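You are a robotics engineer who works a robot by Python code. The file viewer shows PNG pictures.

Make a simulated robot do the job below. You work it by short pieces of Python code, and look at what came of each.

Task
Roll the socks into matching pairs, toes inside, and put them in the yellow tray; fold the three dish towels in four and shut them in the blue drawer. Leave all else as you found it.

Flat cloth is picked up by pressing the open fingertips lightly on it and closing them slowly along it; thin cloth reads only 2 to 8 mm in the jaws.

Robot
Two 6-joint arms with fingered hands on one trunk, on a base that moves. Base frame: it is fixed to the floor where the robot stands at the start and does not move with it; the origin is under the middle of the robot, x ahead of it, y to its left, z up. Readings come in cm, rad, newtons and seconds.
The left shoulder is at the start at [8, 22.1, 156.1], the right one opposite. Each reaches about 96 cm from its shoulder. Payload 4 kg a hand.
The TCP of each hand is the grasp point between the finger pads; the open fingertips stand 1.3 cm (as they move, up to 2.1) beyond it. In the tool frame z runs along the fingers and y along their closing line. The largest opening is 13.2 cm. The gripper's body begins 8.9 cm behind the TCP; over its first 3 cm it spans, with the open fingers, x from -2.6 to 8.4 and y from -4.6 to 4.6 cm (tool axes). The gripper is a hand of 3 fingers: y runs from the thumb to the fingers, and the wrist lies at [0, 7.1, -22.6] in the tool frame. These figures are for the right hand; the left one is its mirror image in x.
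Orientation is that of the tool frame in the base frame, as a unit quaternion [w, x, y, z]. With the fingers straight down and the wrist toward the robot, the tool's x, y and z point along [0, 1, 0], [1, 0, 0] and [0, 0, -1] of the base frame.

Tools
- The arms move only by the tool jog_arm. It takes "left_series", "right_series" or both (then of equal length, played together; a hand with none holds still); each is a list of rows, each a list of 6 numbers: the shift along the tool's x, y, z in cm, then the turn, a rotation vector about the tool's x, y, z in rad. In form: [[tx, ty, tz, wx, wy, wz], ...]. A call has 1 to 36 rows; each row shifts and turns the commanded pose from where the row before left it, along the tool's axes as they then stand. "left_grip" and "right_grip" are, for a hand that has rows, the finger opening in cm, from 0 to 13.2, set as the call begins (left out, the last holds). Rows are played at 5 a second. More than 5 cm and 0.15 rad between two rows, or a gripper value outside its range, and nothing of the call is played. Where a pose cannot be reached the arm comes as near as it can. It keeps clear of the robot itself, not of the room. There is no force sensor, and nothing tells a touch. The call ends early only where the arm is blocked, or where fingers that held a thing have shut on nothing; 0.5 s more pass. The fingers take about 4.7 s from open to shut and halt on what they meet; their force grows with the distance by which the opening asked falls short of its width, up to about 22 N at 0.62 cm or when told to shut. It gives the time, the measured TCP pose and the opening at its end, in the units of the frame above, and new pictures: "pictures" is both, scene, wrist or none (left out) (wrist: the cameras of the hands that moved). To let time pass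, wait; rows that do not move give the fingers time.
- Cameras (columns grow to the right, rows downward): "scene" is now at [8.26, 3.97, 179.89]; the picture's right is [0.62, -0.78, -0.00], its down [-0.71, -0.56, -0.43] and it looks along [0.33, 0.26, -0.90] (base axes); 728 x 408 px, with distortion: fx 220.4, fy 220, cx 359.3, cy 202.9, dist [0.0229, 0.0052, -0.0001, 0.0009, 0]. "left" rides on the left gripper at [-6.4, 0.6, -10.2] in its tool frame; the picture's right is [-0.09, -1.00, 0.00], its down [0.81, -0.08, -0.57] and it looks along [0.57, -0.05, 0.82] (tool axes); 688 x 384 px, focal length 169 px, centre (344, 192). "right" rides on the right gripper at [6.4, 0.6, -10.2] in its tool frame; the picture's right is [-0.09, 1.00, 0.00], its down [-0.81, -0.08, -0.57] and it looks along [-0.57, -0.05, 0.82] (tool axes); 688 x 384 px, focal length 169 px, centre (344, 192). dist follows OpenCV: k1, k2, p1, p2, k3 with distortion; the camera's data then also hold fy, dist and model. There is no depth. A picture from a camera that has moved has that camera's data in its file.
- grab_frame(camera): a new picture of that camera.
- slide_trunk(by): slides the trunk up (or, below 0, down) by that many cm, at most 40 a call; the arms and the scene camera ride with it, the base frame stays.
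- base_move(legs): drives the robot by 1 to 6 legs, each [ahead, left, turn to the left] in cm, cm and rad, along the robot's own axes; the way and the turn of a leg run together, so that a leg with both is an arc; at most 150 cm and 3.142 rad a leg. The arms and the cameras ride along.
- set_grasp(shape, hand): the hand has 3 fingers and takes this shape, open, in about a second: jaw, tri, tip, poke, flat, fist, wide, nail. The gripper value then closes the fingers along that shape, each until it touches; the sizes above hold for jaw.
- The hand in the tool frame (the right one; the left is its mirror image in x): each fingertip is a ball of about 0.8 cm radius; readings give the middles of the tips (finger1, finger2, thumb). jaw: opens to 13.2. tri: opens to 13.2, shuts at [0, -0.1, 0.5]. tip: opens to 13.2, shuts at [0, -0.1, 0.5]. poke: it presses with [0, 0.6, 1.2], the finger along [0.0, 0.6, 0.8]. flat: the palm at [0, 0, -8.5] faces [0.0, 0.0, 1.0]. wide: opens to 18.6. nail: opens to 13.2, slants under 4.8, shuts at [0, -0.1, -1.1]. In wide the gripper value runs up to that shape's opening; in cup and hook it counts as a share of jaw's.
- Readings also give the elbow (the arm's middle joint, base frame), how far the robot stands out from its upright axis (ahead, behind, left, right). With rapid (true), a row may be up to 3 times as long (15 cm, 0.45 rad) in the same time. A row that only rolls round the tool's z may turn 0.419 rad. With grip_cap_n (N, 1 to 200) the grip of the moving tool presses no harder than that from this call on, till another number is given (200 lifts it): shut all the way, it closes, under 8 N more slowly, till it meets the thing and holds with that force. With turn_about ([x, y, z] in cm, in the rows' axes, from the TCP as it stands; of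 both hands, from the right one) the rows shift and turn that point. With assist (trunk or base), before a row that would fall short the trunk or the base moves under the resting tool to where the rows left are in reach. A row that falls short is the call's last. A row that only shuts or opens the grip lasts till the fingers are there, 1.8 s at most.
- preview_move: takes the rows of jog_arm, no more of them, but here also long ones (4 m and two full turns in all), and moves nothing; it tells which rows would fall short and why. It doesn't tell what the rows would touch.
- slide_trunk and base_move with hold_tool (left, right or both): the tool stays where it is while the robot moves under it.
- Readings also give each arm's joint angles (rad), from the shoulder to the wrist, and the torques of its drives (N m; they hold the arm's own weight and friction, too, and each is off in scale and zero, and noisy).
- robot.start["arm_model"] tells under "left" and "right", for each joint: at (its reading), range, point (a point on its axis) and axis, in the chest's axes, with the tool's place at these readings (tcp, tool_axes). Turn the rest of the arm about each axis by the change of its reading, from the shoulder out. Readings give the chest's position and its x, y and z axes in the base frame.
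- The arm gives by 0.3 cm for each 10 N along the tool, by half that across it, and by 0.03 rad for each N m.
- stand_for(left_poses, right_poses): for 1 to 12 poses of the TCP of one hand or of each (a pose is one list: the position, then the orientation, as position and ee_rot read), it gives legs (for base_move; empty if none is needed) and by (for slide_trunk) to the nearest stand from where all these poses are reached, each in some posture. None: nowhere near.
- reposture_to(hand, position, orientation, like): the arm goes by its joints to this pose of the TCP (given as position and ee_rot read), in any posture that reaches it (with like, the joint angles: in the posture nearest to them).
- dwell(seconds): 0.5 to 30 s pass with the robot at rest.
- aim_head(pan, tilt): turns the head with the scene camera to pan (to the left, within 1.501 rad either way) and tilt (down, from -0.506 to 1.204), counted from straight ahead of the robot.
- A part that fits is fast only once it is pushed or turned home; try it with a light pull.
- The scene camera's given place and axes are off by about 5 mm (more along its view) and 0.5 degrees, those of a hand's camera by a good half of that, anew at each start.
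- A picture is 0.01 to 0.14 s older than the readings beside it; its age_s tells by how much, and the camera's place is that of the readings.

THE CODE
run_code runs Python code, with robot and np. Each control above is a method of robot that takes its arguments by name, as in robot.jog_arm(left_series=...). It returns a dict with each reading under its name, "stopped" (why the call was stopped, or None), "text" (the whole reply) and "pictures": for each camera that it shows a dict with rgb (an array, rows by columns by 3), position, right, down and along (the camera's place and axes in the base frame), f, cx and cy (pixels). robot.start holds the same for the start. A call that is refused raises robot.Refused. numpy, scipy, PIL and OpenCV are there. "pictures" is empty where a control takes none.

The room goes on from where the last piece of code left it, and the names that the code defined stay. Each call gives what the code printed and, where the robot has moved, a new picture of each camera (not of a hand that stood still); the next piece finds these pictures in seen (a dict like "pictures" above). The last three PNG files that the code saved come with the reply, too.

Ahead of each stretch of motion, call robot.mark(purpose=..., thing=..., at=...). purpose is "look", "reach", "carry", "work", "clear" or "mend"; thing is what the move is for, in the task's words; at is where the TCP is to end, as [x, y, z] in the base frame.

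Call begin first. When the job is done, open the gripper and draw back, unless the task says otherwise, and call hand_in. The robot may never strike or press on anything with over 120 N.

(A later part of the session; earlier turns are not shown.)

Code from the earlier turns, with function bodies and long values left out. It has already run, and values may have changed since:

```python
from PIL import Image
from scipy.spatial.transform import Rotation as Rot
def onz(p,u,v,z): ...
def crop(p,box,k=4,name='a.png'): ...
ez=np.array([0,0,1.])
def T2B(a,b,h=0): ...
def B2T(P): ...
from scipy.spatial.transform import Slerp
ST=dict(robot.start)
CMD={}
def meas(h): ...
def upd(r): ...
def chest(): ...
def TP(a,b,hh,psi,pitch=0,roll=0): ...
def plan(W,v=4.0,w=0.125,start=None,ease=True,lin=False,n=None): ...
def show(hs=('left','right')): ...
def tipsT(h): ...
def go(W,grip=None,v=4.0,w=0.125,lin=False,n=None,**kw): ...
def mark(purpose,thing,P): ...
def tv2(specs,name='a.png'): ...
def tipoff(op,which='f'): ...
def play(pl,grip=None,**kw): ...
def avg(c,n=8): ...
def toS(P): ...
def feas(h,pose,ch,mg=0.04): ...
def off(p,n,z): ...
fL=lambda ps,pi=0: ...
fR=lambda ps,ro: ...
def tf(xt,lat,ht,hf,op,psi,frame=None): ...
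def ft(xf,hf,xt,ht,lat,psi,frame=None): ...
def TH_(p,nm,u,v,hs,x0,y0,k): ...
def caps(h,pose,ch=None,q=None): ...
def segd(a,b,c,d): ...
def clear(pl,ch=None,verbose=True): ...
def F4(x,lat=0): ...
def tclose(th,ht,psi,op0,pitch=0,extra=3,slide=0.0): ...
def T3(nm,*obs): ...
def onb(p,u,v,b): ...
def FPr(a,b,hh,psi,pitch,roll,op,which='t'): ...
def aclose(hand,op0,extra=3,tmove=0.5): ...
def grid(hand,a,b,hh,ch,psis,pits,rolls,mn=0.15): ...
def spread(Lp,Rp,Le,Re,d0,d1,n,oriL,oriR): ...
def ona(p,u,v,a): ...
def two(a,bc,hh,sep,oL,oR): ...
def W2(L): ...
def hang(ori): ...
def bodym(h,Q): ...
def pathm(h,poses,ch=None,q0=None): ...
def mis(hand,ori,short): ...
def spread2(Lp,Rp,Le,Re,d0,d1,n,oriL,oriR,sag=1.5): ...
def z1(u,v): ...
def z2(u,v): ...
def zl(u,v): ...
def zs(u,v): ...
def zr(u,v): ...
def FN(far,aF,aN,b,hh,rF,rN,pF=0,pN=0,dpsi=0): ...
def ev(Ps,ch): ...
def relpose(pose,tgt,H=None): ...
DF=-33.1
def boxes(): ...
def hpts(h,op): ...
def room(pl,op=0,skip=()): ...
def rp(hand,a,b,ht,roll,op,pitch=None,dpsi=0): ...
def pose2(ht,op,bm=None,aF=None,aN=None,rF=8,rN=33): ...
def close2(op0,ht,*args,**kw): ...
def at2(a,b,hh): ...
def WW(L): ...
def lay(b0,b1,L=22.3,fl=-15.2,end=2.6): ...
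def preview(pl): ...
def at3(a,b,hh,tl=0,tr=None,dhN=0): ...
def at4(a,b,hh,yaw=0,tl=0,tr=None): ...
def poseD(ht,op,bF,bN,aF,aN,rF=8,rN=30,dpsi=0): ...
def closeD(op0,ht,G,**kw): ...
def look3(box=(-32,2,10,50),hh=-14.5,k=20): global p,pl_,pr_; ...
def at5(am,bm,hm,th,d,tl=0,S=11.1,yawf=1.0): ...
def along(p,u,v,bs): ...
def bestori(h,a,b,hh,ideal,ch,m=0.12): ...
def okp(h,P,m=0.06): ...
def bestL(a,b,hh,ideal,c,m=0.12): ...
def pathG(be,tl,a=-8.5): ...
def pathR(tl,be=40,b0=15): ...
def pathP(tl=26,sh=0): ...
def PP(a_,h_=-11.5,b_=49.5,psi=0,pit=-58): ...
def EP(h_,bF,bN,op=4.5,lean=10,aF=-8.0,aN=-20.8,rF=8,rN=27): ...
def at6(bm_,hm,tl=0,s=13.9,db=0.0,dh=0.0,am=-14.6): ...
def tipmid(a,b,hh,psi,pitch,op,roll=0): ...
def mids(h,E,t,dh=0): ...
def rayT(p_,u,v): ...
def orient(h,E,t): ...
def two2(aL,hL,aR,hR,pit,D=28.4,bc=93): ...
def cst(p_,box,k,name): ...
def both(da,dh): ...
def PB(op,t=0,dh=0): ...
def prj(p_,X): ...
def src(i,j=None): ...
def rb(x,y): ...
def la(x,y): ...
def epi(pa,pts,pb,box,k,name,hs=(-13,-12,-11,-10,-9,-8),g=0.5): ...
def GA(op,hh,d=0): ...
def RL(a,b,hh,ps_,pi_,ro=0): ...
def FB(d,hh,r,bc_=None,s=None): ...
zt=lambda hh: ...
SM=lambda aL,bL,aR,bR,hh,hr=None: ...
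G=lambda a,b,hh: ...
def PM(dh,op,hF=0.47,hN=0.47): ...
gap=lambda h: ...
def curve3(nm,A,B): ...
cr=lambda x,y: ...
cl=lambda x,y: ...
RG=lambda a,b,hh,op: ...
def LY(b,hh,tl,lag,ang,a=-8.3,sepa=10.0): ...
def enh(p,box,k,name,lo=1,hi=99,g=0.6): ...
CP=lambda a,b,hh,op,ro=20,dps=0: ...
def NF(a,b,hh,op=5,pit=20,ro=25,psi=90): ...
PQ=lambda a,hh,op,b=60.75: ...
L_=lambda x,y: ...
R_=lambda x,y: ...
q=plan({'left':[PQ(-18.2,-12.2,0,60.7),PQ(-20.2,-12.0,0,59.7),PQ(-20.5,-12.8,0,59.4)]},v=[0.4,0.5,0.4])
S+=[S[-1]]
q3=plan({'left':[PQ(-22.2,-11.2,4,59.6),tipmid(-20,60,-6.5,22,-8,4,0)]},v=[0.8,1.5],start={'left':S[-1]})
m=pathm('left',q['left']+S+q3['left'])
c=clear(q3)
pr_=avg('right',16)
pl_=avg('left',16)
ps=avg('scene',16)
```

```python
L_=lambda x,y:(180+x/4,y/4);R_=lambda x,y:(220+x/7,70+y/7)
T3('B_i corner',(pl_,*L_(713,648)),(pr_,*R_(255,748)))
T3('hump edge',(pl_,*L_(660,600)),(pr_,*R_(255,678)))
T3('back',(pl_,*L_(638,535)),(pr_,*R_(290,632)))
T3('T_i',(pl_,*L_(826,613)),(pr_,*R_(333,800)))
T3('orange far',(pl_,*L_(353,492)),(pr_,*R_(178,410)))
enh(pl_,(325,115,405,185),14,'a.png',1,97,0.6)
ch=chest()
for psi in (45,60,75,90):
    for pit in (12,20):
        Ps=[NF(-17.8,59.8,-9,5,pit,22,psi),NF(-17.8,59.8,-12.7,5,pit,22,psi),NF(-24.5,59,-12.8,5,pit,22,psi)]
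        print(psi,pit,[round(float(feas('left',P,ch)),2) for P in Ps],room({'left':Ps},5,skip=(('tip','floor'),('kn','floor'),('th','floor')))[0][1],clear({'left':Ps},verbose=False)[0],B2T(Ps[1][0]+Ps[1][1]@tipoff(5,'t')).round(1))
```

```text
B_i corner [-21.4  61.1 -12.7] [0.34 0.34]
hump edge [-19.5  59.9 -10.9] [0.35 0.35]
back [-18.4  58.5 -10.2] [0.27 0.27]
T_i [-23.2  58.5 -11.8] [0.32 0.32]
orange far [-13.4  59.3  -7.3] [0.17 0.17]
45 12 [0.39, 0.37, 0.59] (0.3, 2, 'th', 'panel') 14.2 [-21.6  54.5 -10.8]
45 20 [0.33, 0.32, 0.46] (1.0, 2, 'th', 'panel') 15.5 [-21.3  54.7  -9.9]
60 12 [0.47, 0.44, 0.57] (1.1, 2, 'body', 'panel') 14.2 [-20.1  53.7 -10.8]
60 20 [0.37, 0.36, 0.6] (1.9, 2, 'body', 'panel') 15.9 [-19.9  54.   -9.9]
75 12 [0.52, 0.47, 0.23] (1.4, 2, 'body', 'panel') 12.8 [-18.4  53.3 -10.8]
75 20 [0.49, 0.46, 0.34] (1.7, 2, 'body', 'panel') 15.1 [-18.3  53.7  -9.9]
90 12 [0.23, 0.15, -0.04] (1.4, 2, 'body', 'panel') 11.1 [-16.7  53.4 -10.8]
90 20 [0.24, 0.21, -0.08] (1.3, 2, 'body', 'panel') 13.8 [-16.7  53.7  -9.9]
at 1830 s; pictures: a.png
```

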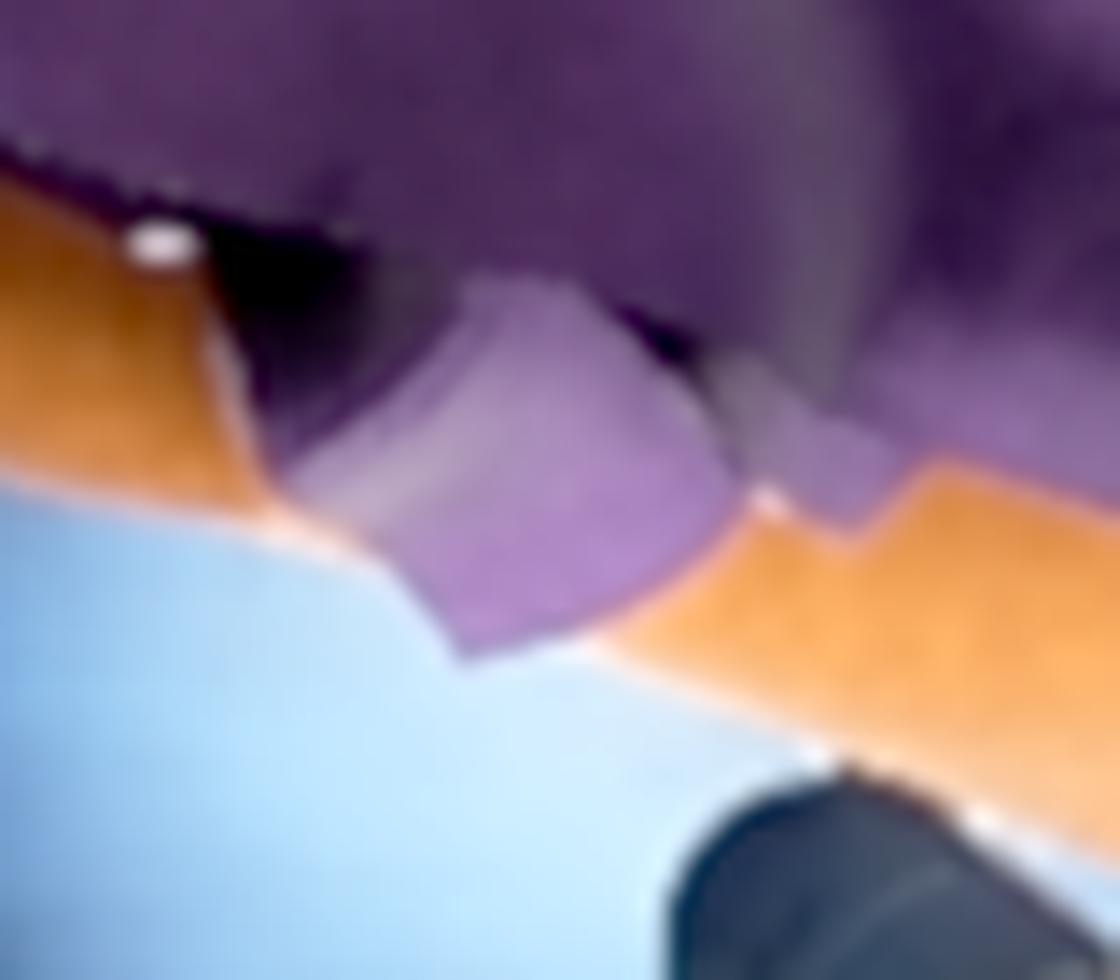

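```python
N2=lambda a,b,hh: NF(a,b,hh,5,20,17,58)
W=[tipmid(-19,59,-6,42,6,4.5,-8),N2(-17.4,60.6,-9.6),N2(-17.4,60.4,-12.4)]
q=plan({'left':W},v=[1.6,1.6,0.8],w=0.11)
q2=plan({'left':[N2(-20.5,60.1,-12.6),N2(-24,59.4,-12.75)]},v=0.5,start={'left':q['left'][-1]})
q3=plan({'left':[N2(-24,60,-10.8),NF(-20,61.5,-4,5,10,12,62)]},v=[0.8,1.8],start={'left':q2['left'][-1]})
full={'left':q['left']+q2['left']+q3['left']};m=pathm('left',full['left']);c=clear(full);rm=room(full,5,skip=(('tip','floor'),('kn','floor'),('th','floor')));print(m,rm);assert m[0]>0.04 and c[0]>1 and rm[0][1][0]>1
mark('mend','purple dish towel',q2['left'][-1])
play({'left':q['left']+q2['left']},grip={'left':5});print(tipsT('left').round(2))
pr_=avg('right',12);pl_=avg('left',12)
enh(pl_,(200,60,480,300),4,'a.png',1,97,0.5)
enh(pr_,(220,70,400,210),7,'b.png',1,90,0.6)
```

```text
clearance (np.float64(10.0), 0, 'wrist', 'fing')
(0.28, 3.3, 0.09) [('left', (1.7, 13, 'kn', 'sideL'))]
left T [-24.6   56.51 -10.78] err [0.03 0.   0.05] rot 0.004 open 4.91 tips h [-12.02 -12.68  -9.9 ]
[[-21.97  58.42 -12.02]
 [-23.95  59.36 -12.68]
 [-26.29  53.64  -9.9 ]]
at 1836 s; pictures: scene, left, a.png, b.png
```

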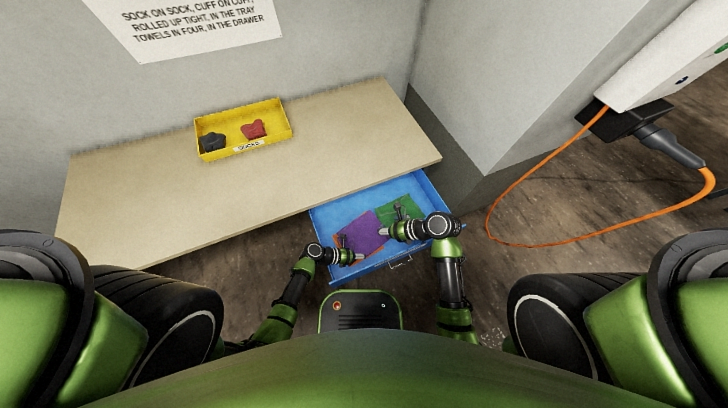

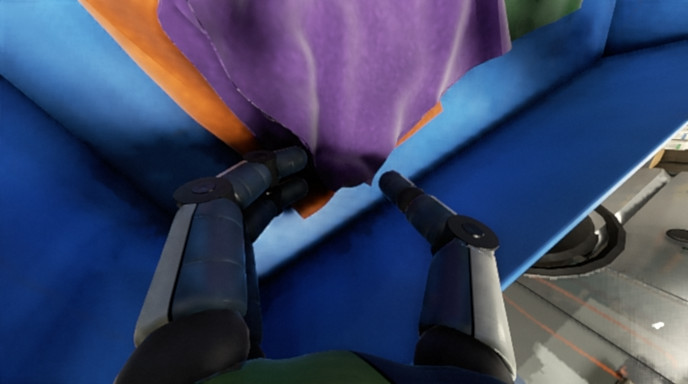

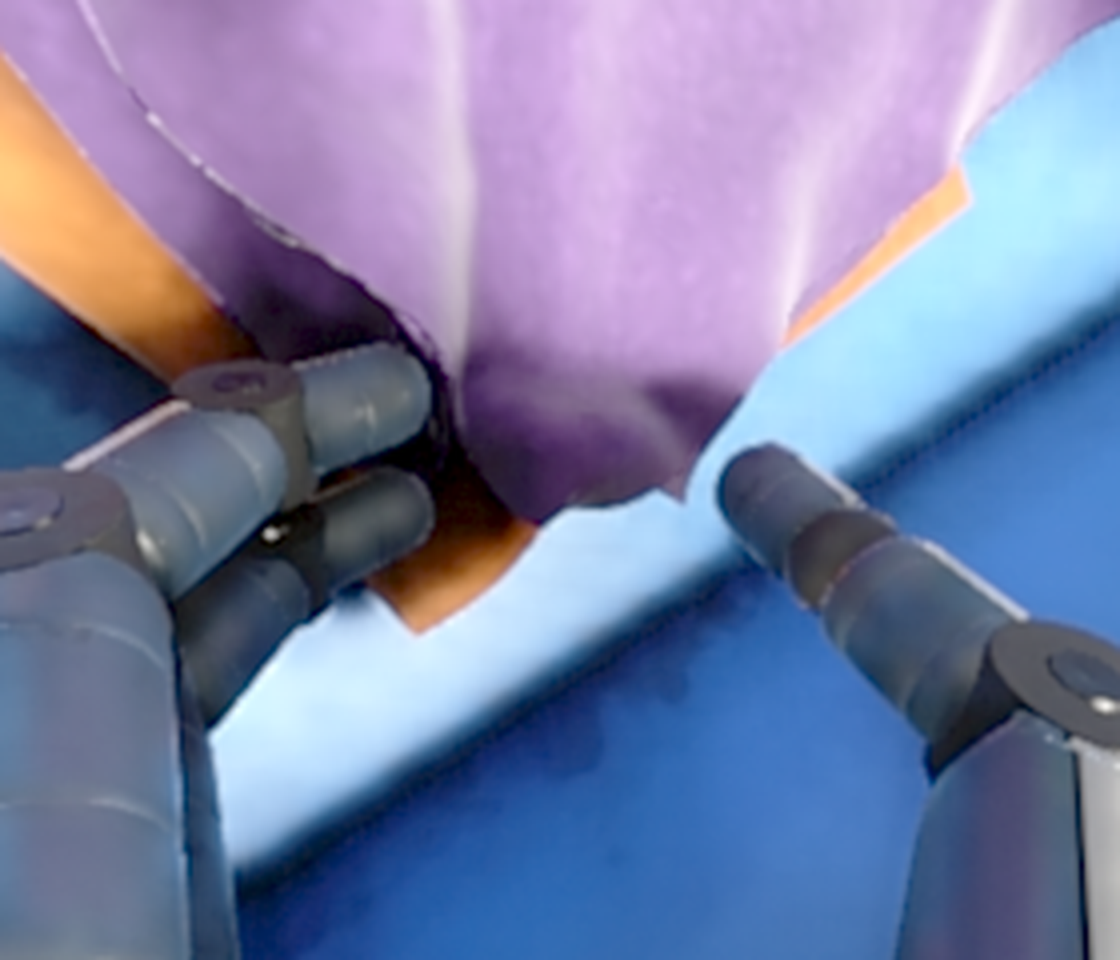

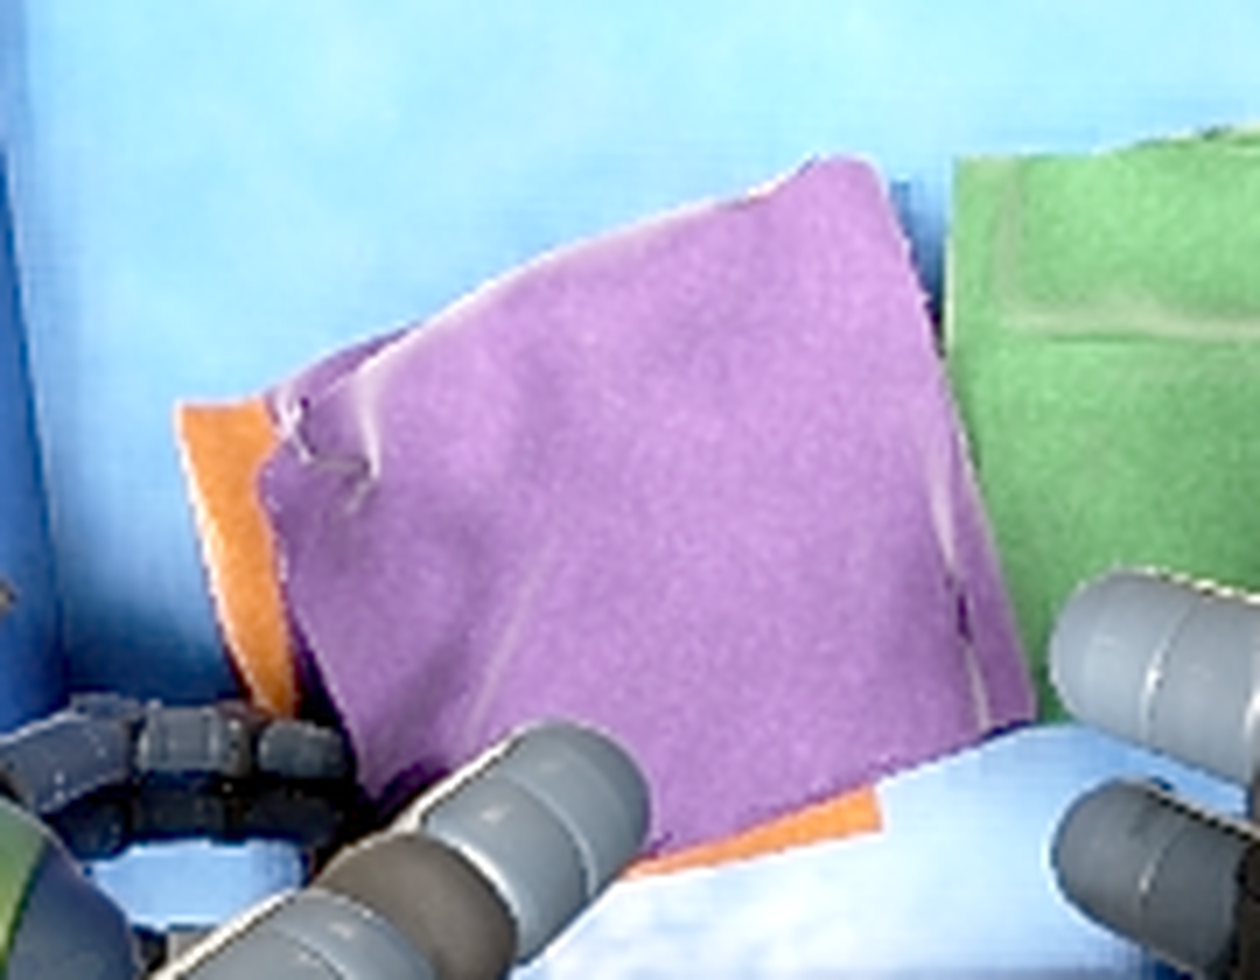

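```python
mark('clear','purple dish towel',q3['left'][-1])
play(q3)
pr_=avg('right',16);pl_=avg('left',16);ps=avg('scene',16)
enh(pl_,(230,60,480,280),5,'a.png',1,97,0.5)
enh(pr_,(220,70,400,210),7,'b.png',1,90,0.6)
tv2([(pl_,(-31,-4,46,66),30,-12.6,0.55),(ps,(-31,-4,36,66),26,-12.6,0.6)],'c.png')
```

```text
left T [-20.45  58.28  -2.61] err [0.06 0.01 0.07] rot 0.004 open 4.91 tips h [-3.42 -3.93 -2.32]
at 1838 s; pictures: scene, left, a.png, b.png, c.png
```

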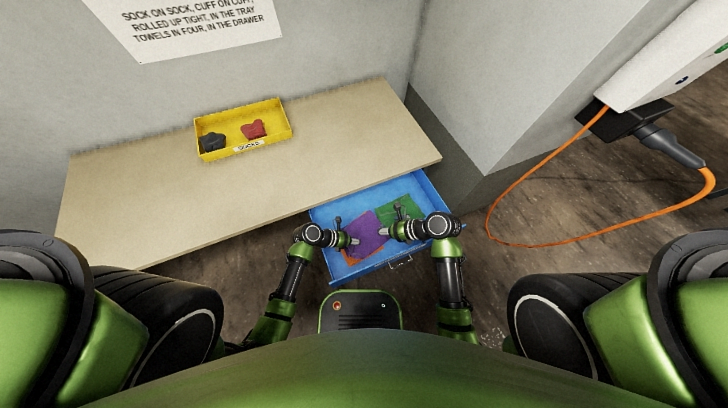

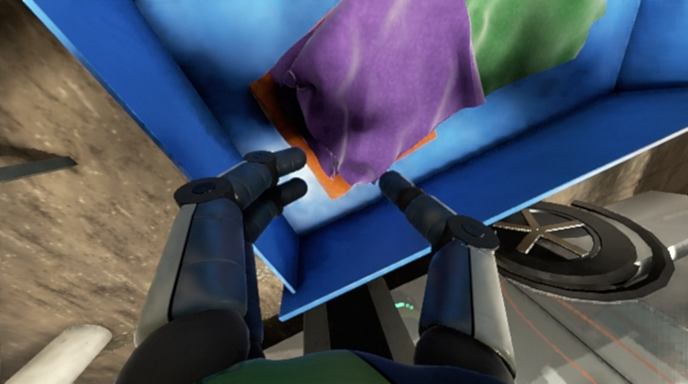

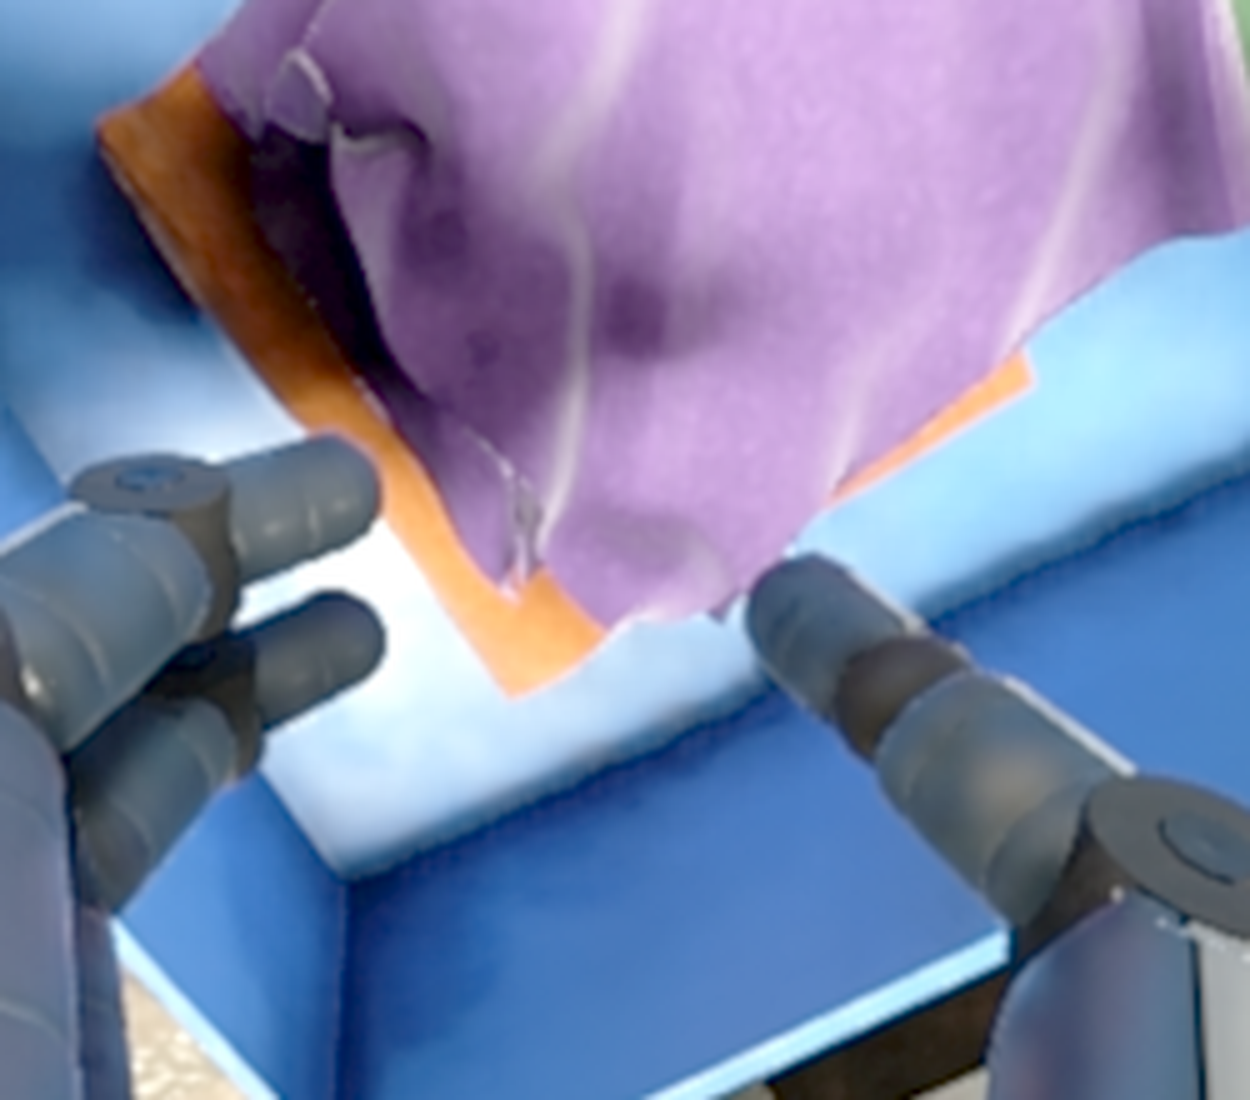

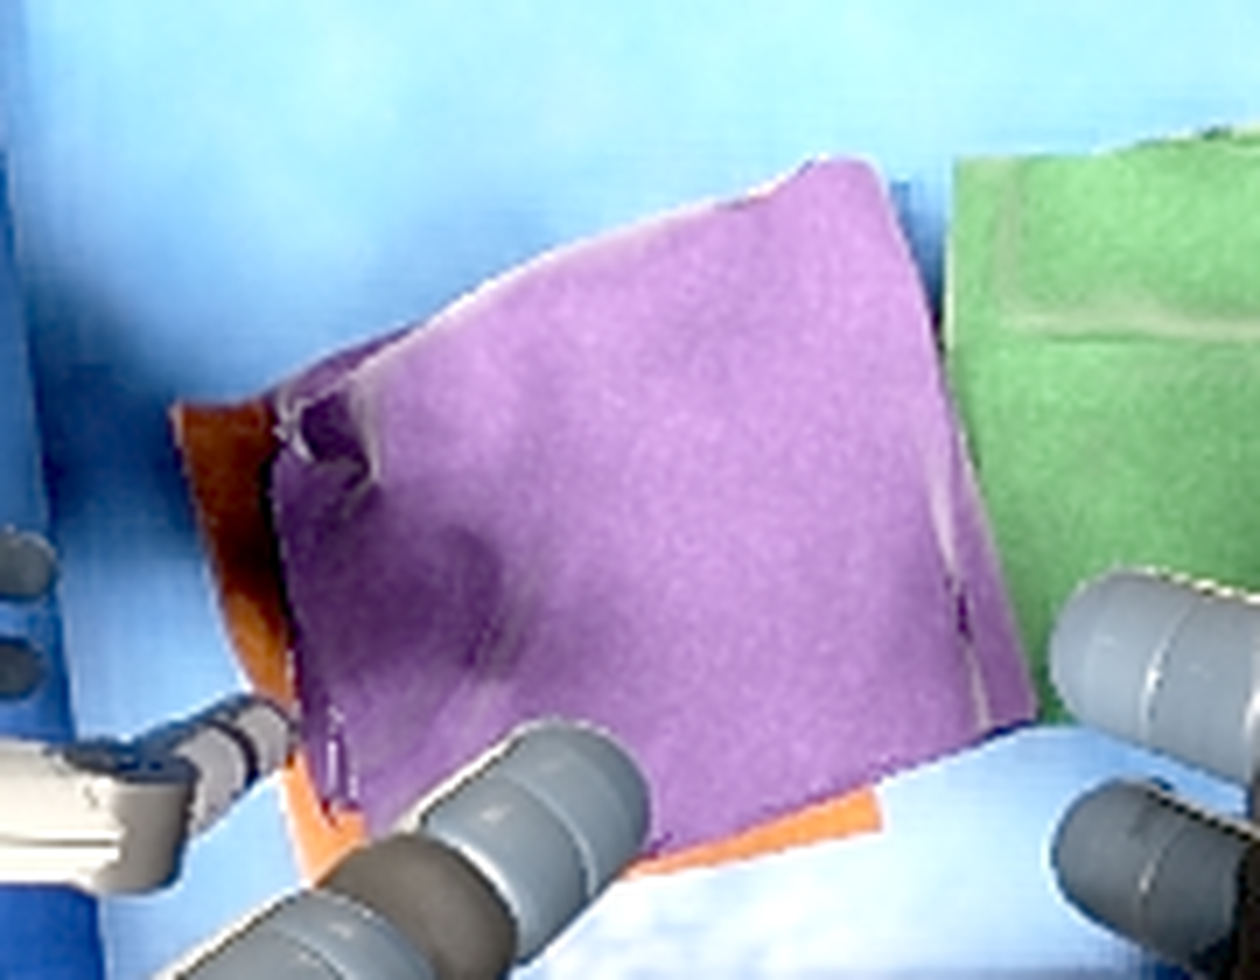

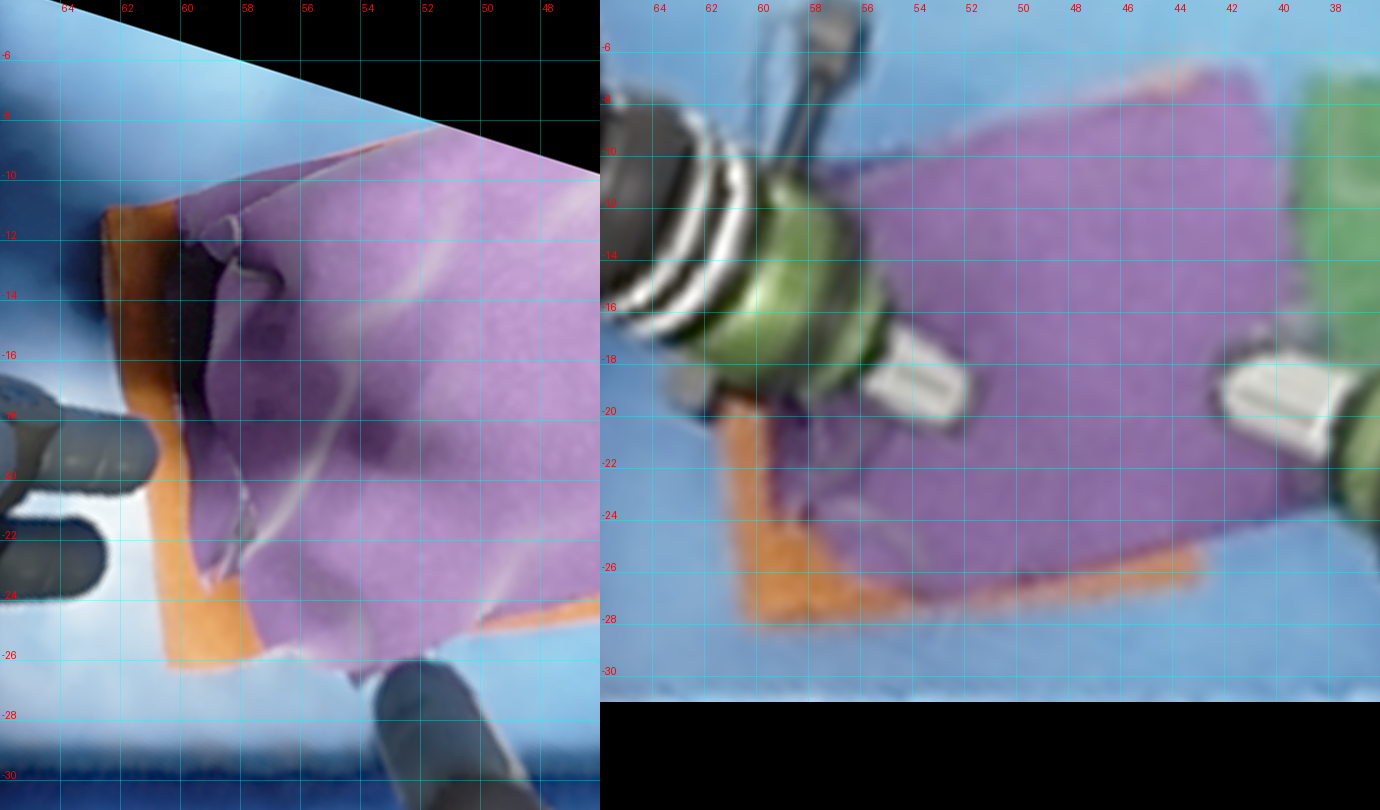

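```python
pr_=avg('right',24);ps=avg('scene',24)
tv2([(pr_,(-32,0,10,68),24,-13.3,0.55)],'c.png')
enh(pr_,(340,60,480,190),8,'a.png',1,95,0.7)
pit=-56
Wr=[TP(-30,44.5,7,-55,-20,18),TP(-38.5,46.5,1.5,-22,-40,6),TP(-39.8,48.7,-7,-4,pit+6,0),PP(-37.2,-12,pit=pit)]
Lend=TP(-4,72,14,70,4,-10);sll=Slerp([0,1],Rot.from_matrix([CMD['left'][1],Lend[1]]))
Wl=[(T2B(-18,61,6),sll(0.3).as_matrix()),(T2B(-11,67,12),sll(0.7).as_matrix()),(T2B(-6,70.5,13.6),sll(0.92).as_matrix()),Lend]
qd=plan({'right':Wr,'left':Wl},v=[3.2,2.8,2.4,1.8],w=0.115)
print([pathm(h,qd[h]) for h in qd],clear(qd),room(qd,0))
qp=plan({'right':[PP(0.3,-12,pit=pit)]},v=1.5,start={'right':Wr[-1]})
print(pathm('right',qd['right']+qp['right']),clear({'right':qp['right'],'left':[Lend]*len(qp['right'])}))
for nm,u,v,hh in [('panel top L',178,244,-3.2),('panel top R',575,217,-3.2)]: print(nm,B2T(onz(pr_,u,v,zt(hh))).round(1))
tv2([(ps,(-42,-24,20,74),22,-8,0.7)],'b.png');print(DF)
```

```text
clearance (np.float64(11.3), 5, 'body', 'cam')
[(0.17, 3.8, 0.14), (0.05, 2.6, 0.06)] (np.float64(11.3), 5, 'body', 'cam') [('right', (2.4, 19, 'tip', 'panel')), ('left', (5.9, 0, 'kn', 'sideL'))]
clearance (np.float64(18.9), 26, 'fing', 'fore')
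(0.17, 2.7, 0.14) (np.float64(18.9), 26, 'fing', 'fore')
panel top L [-31.9  70.5  -3.2]
panel top R [-32.2   8.6  -3.2]
-33.1
at 1838 s; pictures: c.png, a.png, b.png
```

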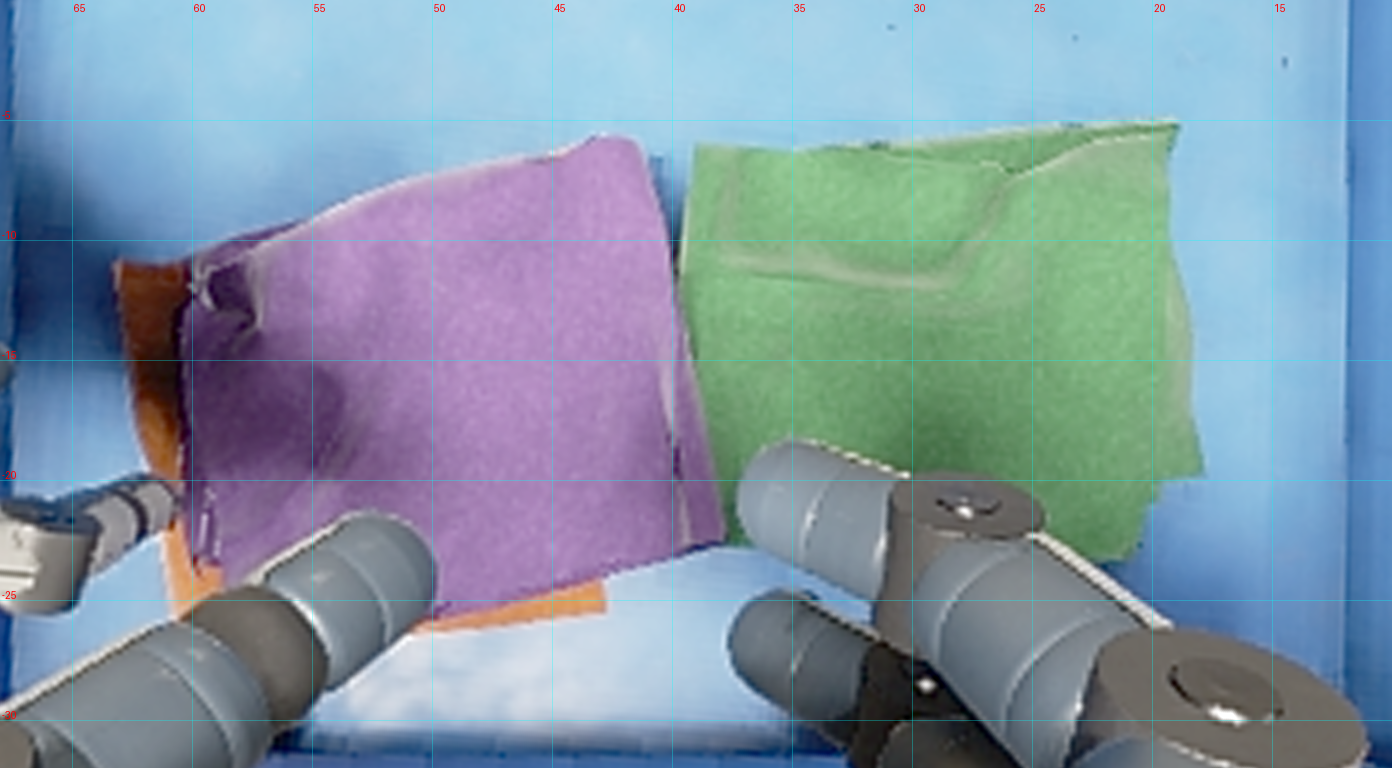

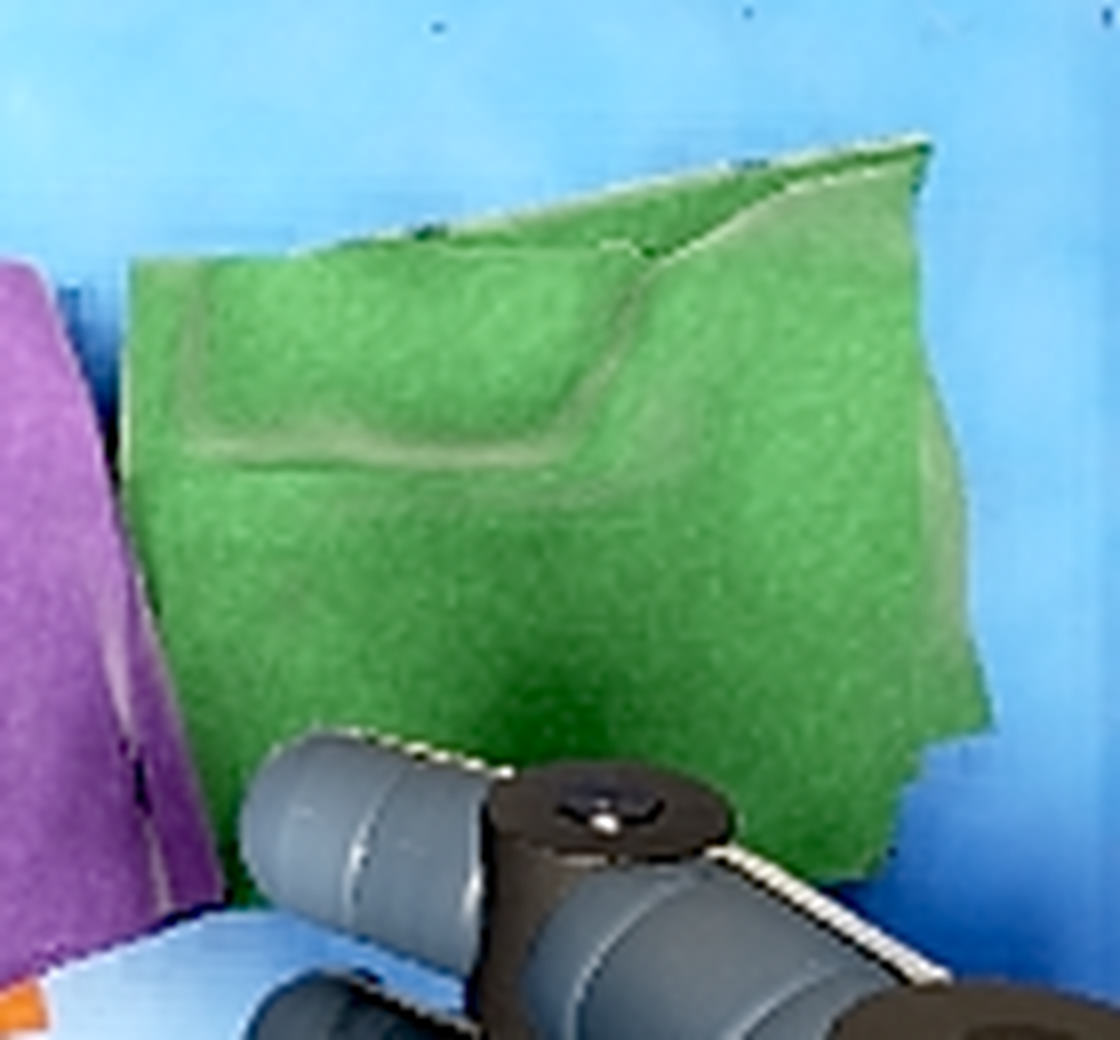

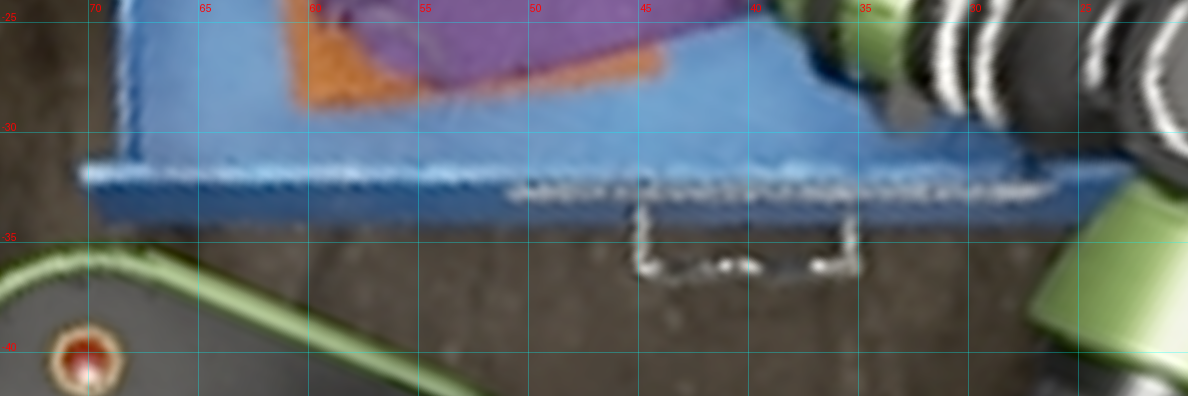

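```python
best=None
for Lend in (TP(-6,64,12,75,2,-10),TP(-2,62,14,85,0,-8),TP(-8,64,10,72,4,-12)):
    sll=Slerp([0,1],Rot.from_matrix([CMD['left'][1],Lend[1]]))
    Wl=[((1-t)*CMD['left'][0]+t*Lend[0]+ez*dz,sll(t).as_matrix()) for t,dz in ((0.35,2.5),(0.75,1.5),(0.92,0.5),(1.0,0))]
    qq=plan({'right':Wr,'left':Wl},v=[3.2,2.8,2.4,1.8],w=0.115)
    m=[pathm(h,qq[h]) for h in qq];c=clear(qq,verbose=False);c2=clear({'right':qp['right'],'left':[Lend]*len(qp['right'])},verbose=False);print(m,c[0],c2[0],room(qq,0))
    sc=min(x[0] for x in m)
    if min(c[0],c2[0])>3 and (best is None or sc>best[0]+0.02): best=(sc,qq)
assert best[0]>0.06
mark('reach','blue drawer',Wr[-1]);play(best[1],grip={'right':0,'left':5},grip_cap_n=200)
ps=avg('scene',10);pr_=avg('right',6)
tv2([(ps,(-46,0,10,74),16,-11,0.7)],'b.png')
```

```text
[(0.17, 3.8, 0.14), (0.3, 3.1, 0.04)] 11.9 10.5 [('right', (2.4, 19, 'tip', 'panel')), ('left', (5.8, 0, 'kn', 'sideL'))]
[(0.17, 3.8, 0.14), (0.35, 3.1, 0.05)] 11.7 12.1 [('right', (2.4, 19, 'tip', 'panel')), ('left', (5.9, 0, 'kn', 'sideL'))]
[(0.17, 3.8, 0.14), (0.36, 3.0, 0.04)] 11.8 9.1 [('right', (2.4, 19, 'tip', 'panel')), ('left', (5.8, 0, 'kn', 'sideL'))]
right T [-37.19  49.47 -11.96] err [ 0.   -0.03  0.04] rot 0.006 open 0.0 tips h [-11.86 -11.83 -12.53]
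left T [-5.98 63.99 12.  ] err [ 0.02 -0.02  0.  ] rot 0.003 open 4.91 tips h [11.6  11.16 11.81]
at 1843 s; pictures: scene, right, left, b.png
```

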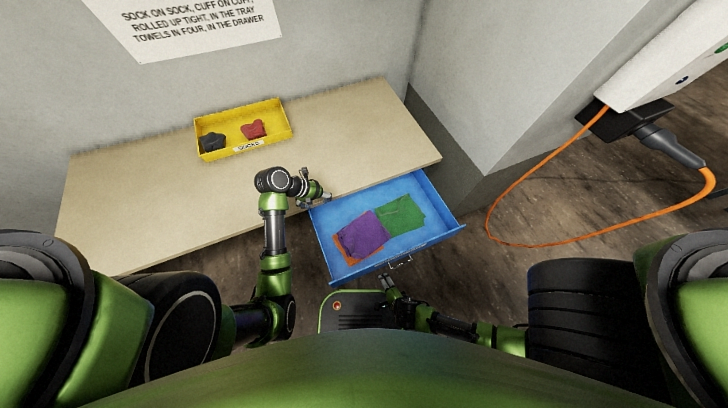

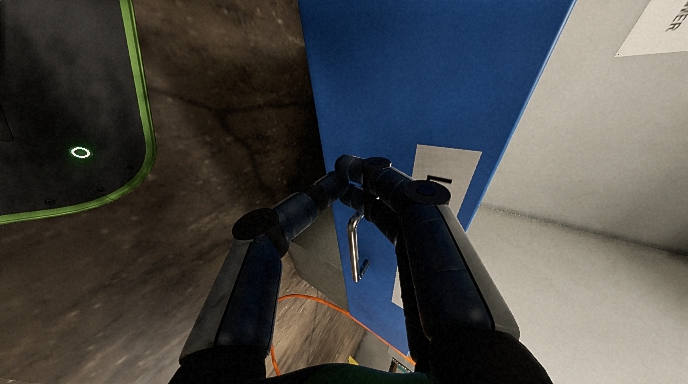

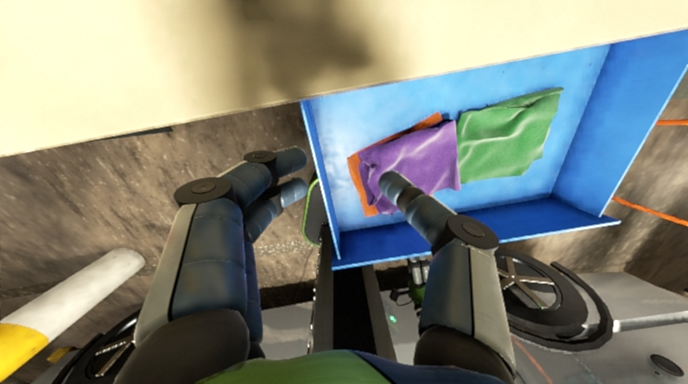

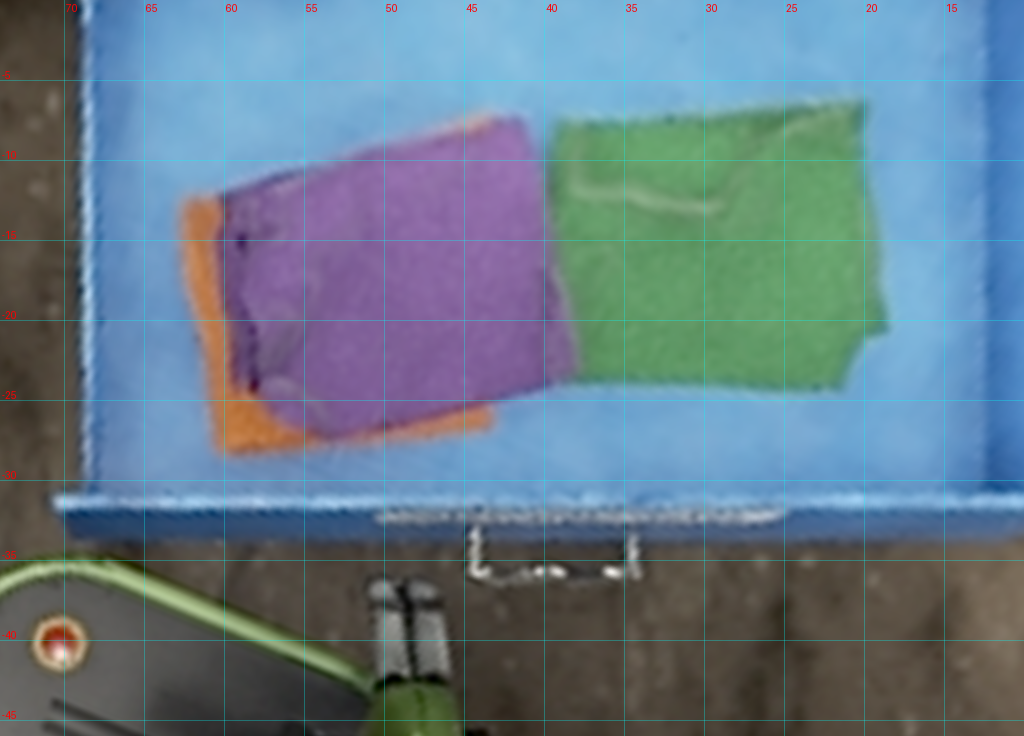

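```python
mark('work','blue drawer',PP(1.8,-12,pit=pit))
q=plan({'right':[PP(-33,-12,pit=pit),PP(-3,-12,pit=pit),PP(0.3,-12,pit=pit)]},v=[0.8,1.5,0.7],lin=True)
print(pathm('right',q['right']))
try: play(q)
except RuntimeError as e: print(e)
show(['right']);print(ST['stopped'])
ps=avg('scene',10)
tv2([(ps,(-20,10,0,80),16,-8,0.7)],'b.png')
```

```text
(0.53, 2.8, 0.07)
right T [ -0.58  49.3  -12.06] err [-0.89 -0.09 -0.06] rot 0.002 open 0.0 tips h [-12.16 -12.1  -12.8 ]
right T [ -0.58  49.3  -12.06] err [-0.89 -0.09 -0.06] rot 0.002 open 0.0 tips h [-12.16 -12.1  -12.8 ]
None
at 1849 s; pictures: scene, right, b.png
```

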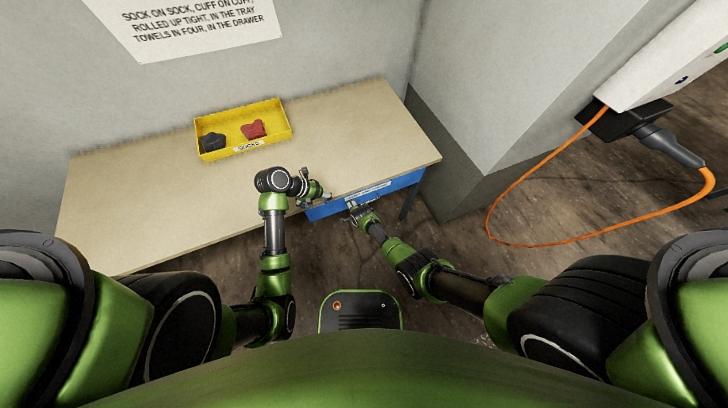

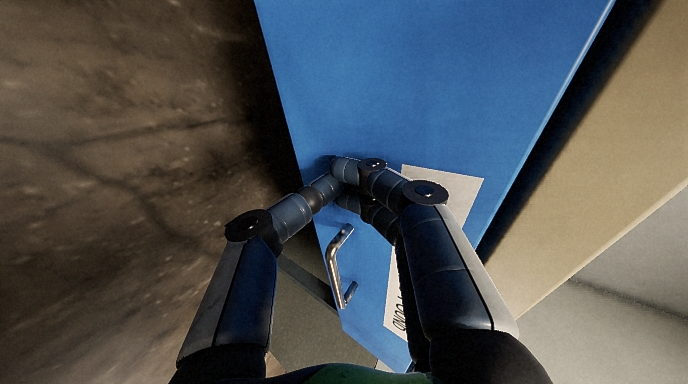

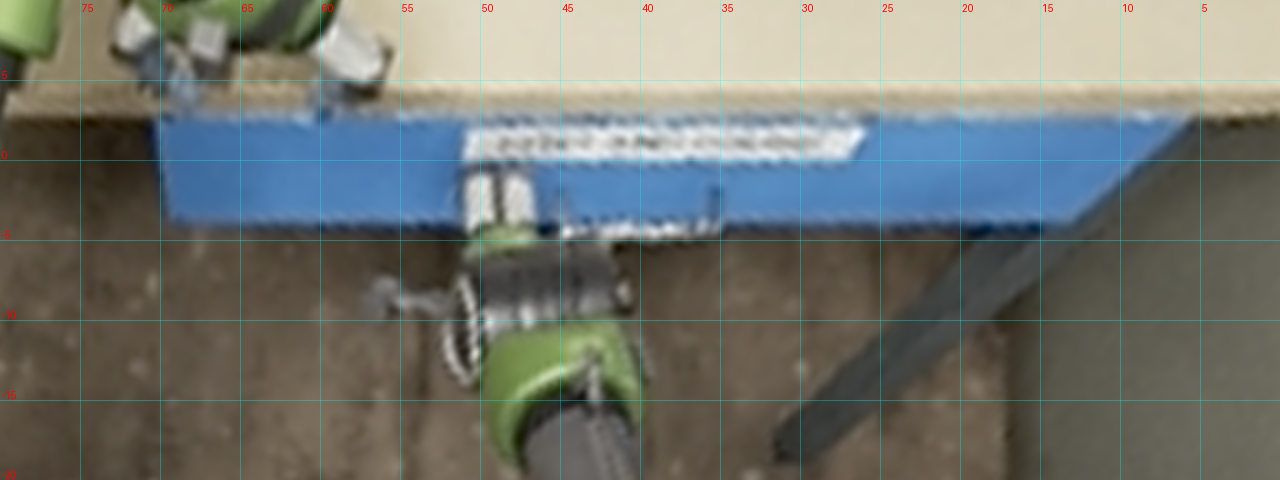

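```python
print(ST['clock'], B2T(CMD['right'][0]).round(2))
show();print(ST['right_fingertips'],tipsT('right').round(2))
```

```text
1849.4 [  0.3  49.5 -12. ]
left T [-6.06 63.99 12.08] err [-0.06 -0.01  0.08] rot 0.003 open 4.91 tips h [11.68 11.24 11.88]
right T [ -0.58  49.3  -12.06] err [-0.89 -0.09 -0.06] rot 0.002 open 0.0 tips h [-12.16 -12.1  -12.8 ]
[[1.15, 0.05, 0.26], [-1.22, 0.08, 0.19], [-0.01, -0.66, 0.35]] [[ -0.33  50.45 -12.16]
 [ -0.37  48.08 -12.1 ]
 [ -0.65  49.29 -12.8 ]]
at 1849 s; pictures: none, as the robot has not moved
```

```python
mark('work','blue drawer',PP(1.8,-12,pit=pit))
prev=B2T(meas('right')[0])[0]
for tgt_a in (2.1,2.8,3.4):
    try: go({'right':[PP(tgt_a,-12,pit=pit)]},v=0.4)
    except RuntimeError as e: print(e);break
    now=B2T(meas('right')[0])[0];print(tgt_a,round(now,2),'lag',round(tgt_a-now,2),ST['stopped'],tipsT('right')[:,0].round(2))
    if tgt_a-now>1.25: break
    prev=now
pr_=avg('right',6);ps=avg('scene',10)
tv2([(ps,(-20,10,0,80),16,-8,0.7)],'b.png')
```

```text
right T [  1.3   49.3  -12.08] err [-0.82 -0.1  -0.08] rot 0.002 open 0.05 tips h [-12.18 -12.12 -12.82]
2.1 1.3 lag 0.8 None [1.54 1.5  1.22]
right T [  1.51  49.3  -12.06] err [-1.3  -0.04 -0.06] rot 0.004 open 0.08 tips h [-12.11 -12.1  -12.8 ]
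2.8 1.51 lag 1.29 None [1.68 1.71 1.43]
at 1852 s; pictures: scene, right, b.png
```

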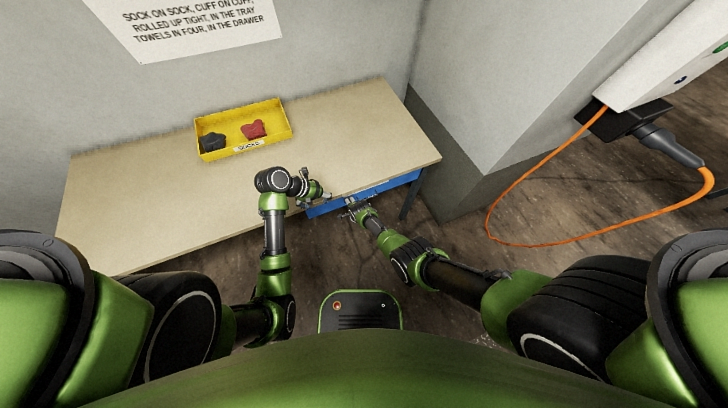

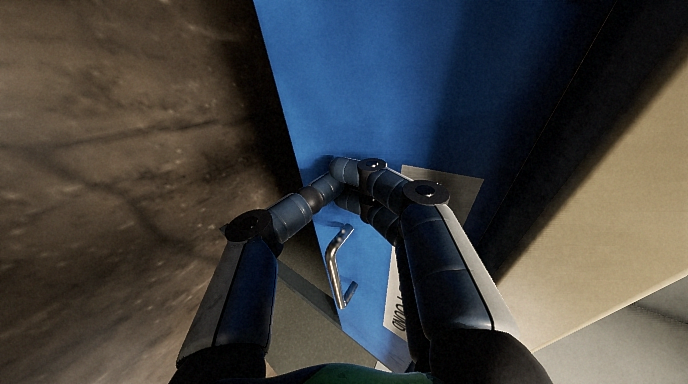

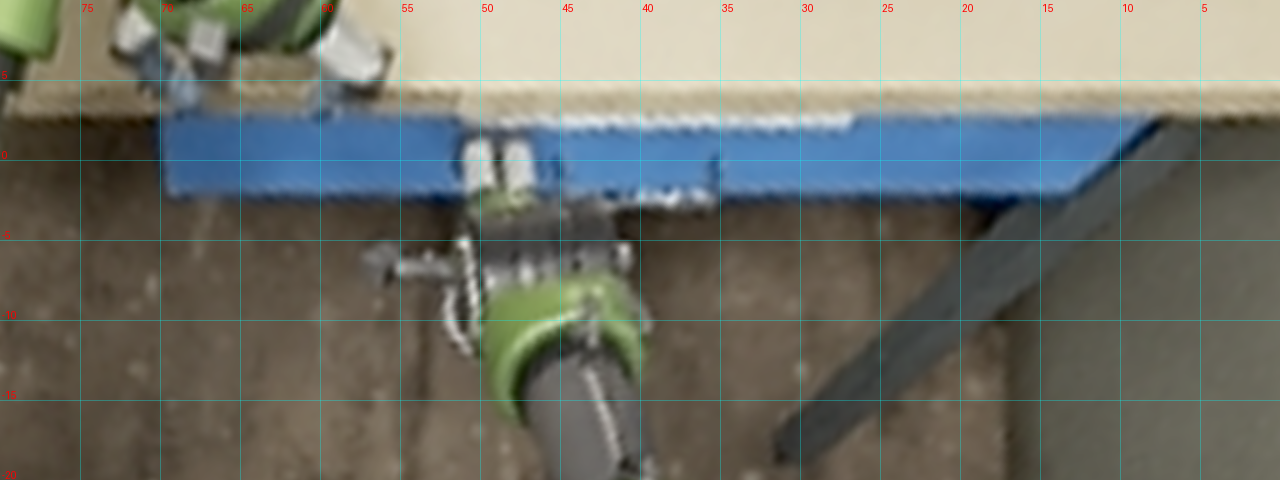

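```python
E=PP(-16,-8,pit=pit)
q=plan({'right':[PP(-2,-12,pit=pit),E]},v=[1.2,2.4]);m=pathm('right',q['right']);print(m,clear(q));assert m[0]>0.04
mark('clear','blue drawer',E)
play(q,grip={'right':6})
upd(robot.dwell(seconds=1.0));show()
ps=avg('scene',24);pr_=avg('right',8);pl_=avg('left',8)
Image.fromarray(ps['rgb']).resize((1456,816),Image.LANCZOS).save('a.png')
tv2([(ps,(-12,10,0,80),16,-17.8,0.7)],'b.png')
crop(ps,(185,90,305,170),10,'c.png')
```

```text
clearance (np.float64(9.7), 0, 'fing', 'fore')
(0.55, 3.4, 0.1) (np.float64(9.7), 0, 'fing', 'fore')
right T [-15.95  49.49  -7.94] err [ 0.05 -0.02  0.06] rot 0.002 open 6.08 tips h [ -5.01  -5.04 -11.5 ]
left T [-5.97 64.01 12.03] err [0.03 0.   0.03] rot 0.003 open 4.91 tips h [11.63 11.19 11.84]
right T [-15.98  49.51  -7.9 ] err [0.02 0.01 0.1 ] rot 0.002 open 6.08 tips h [ -4.97  -5.   -11.46]
at 1856 s; pictures: scene, right, a.png, b.png, c.png
```

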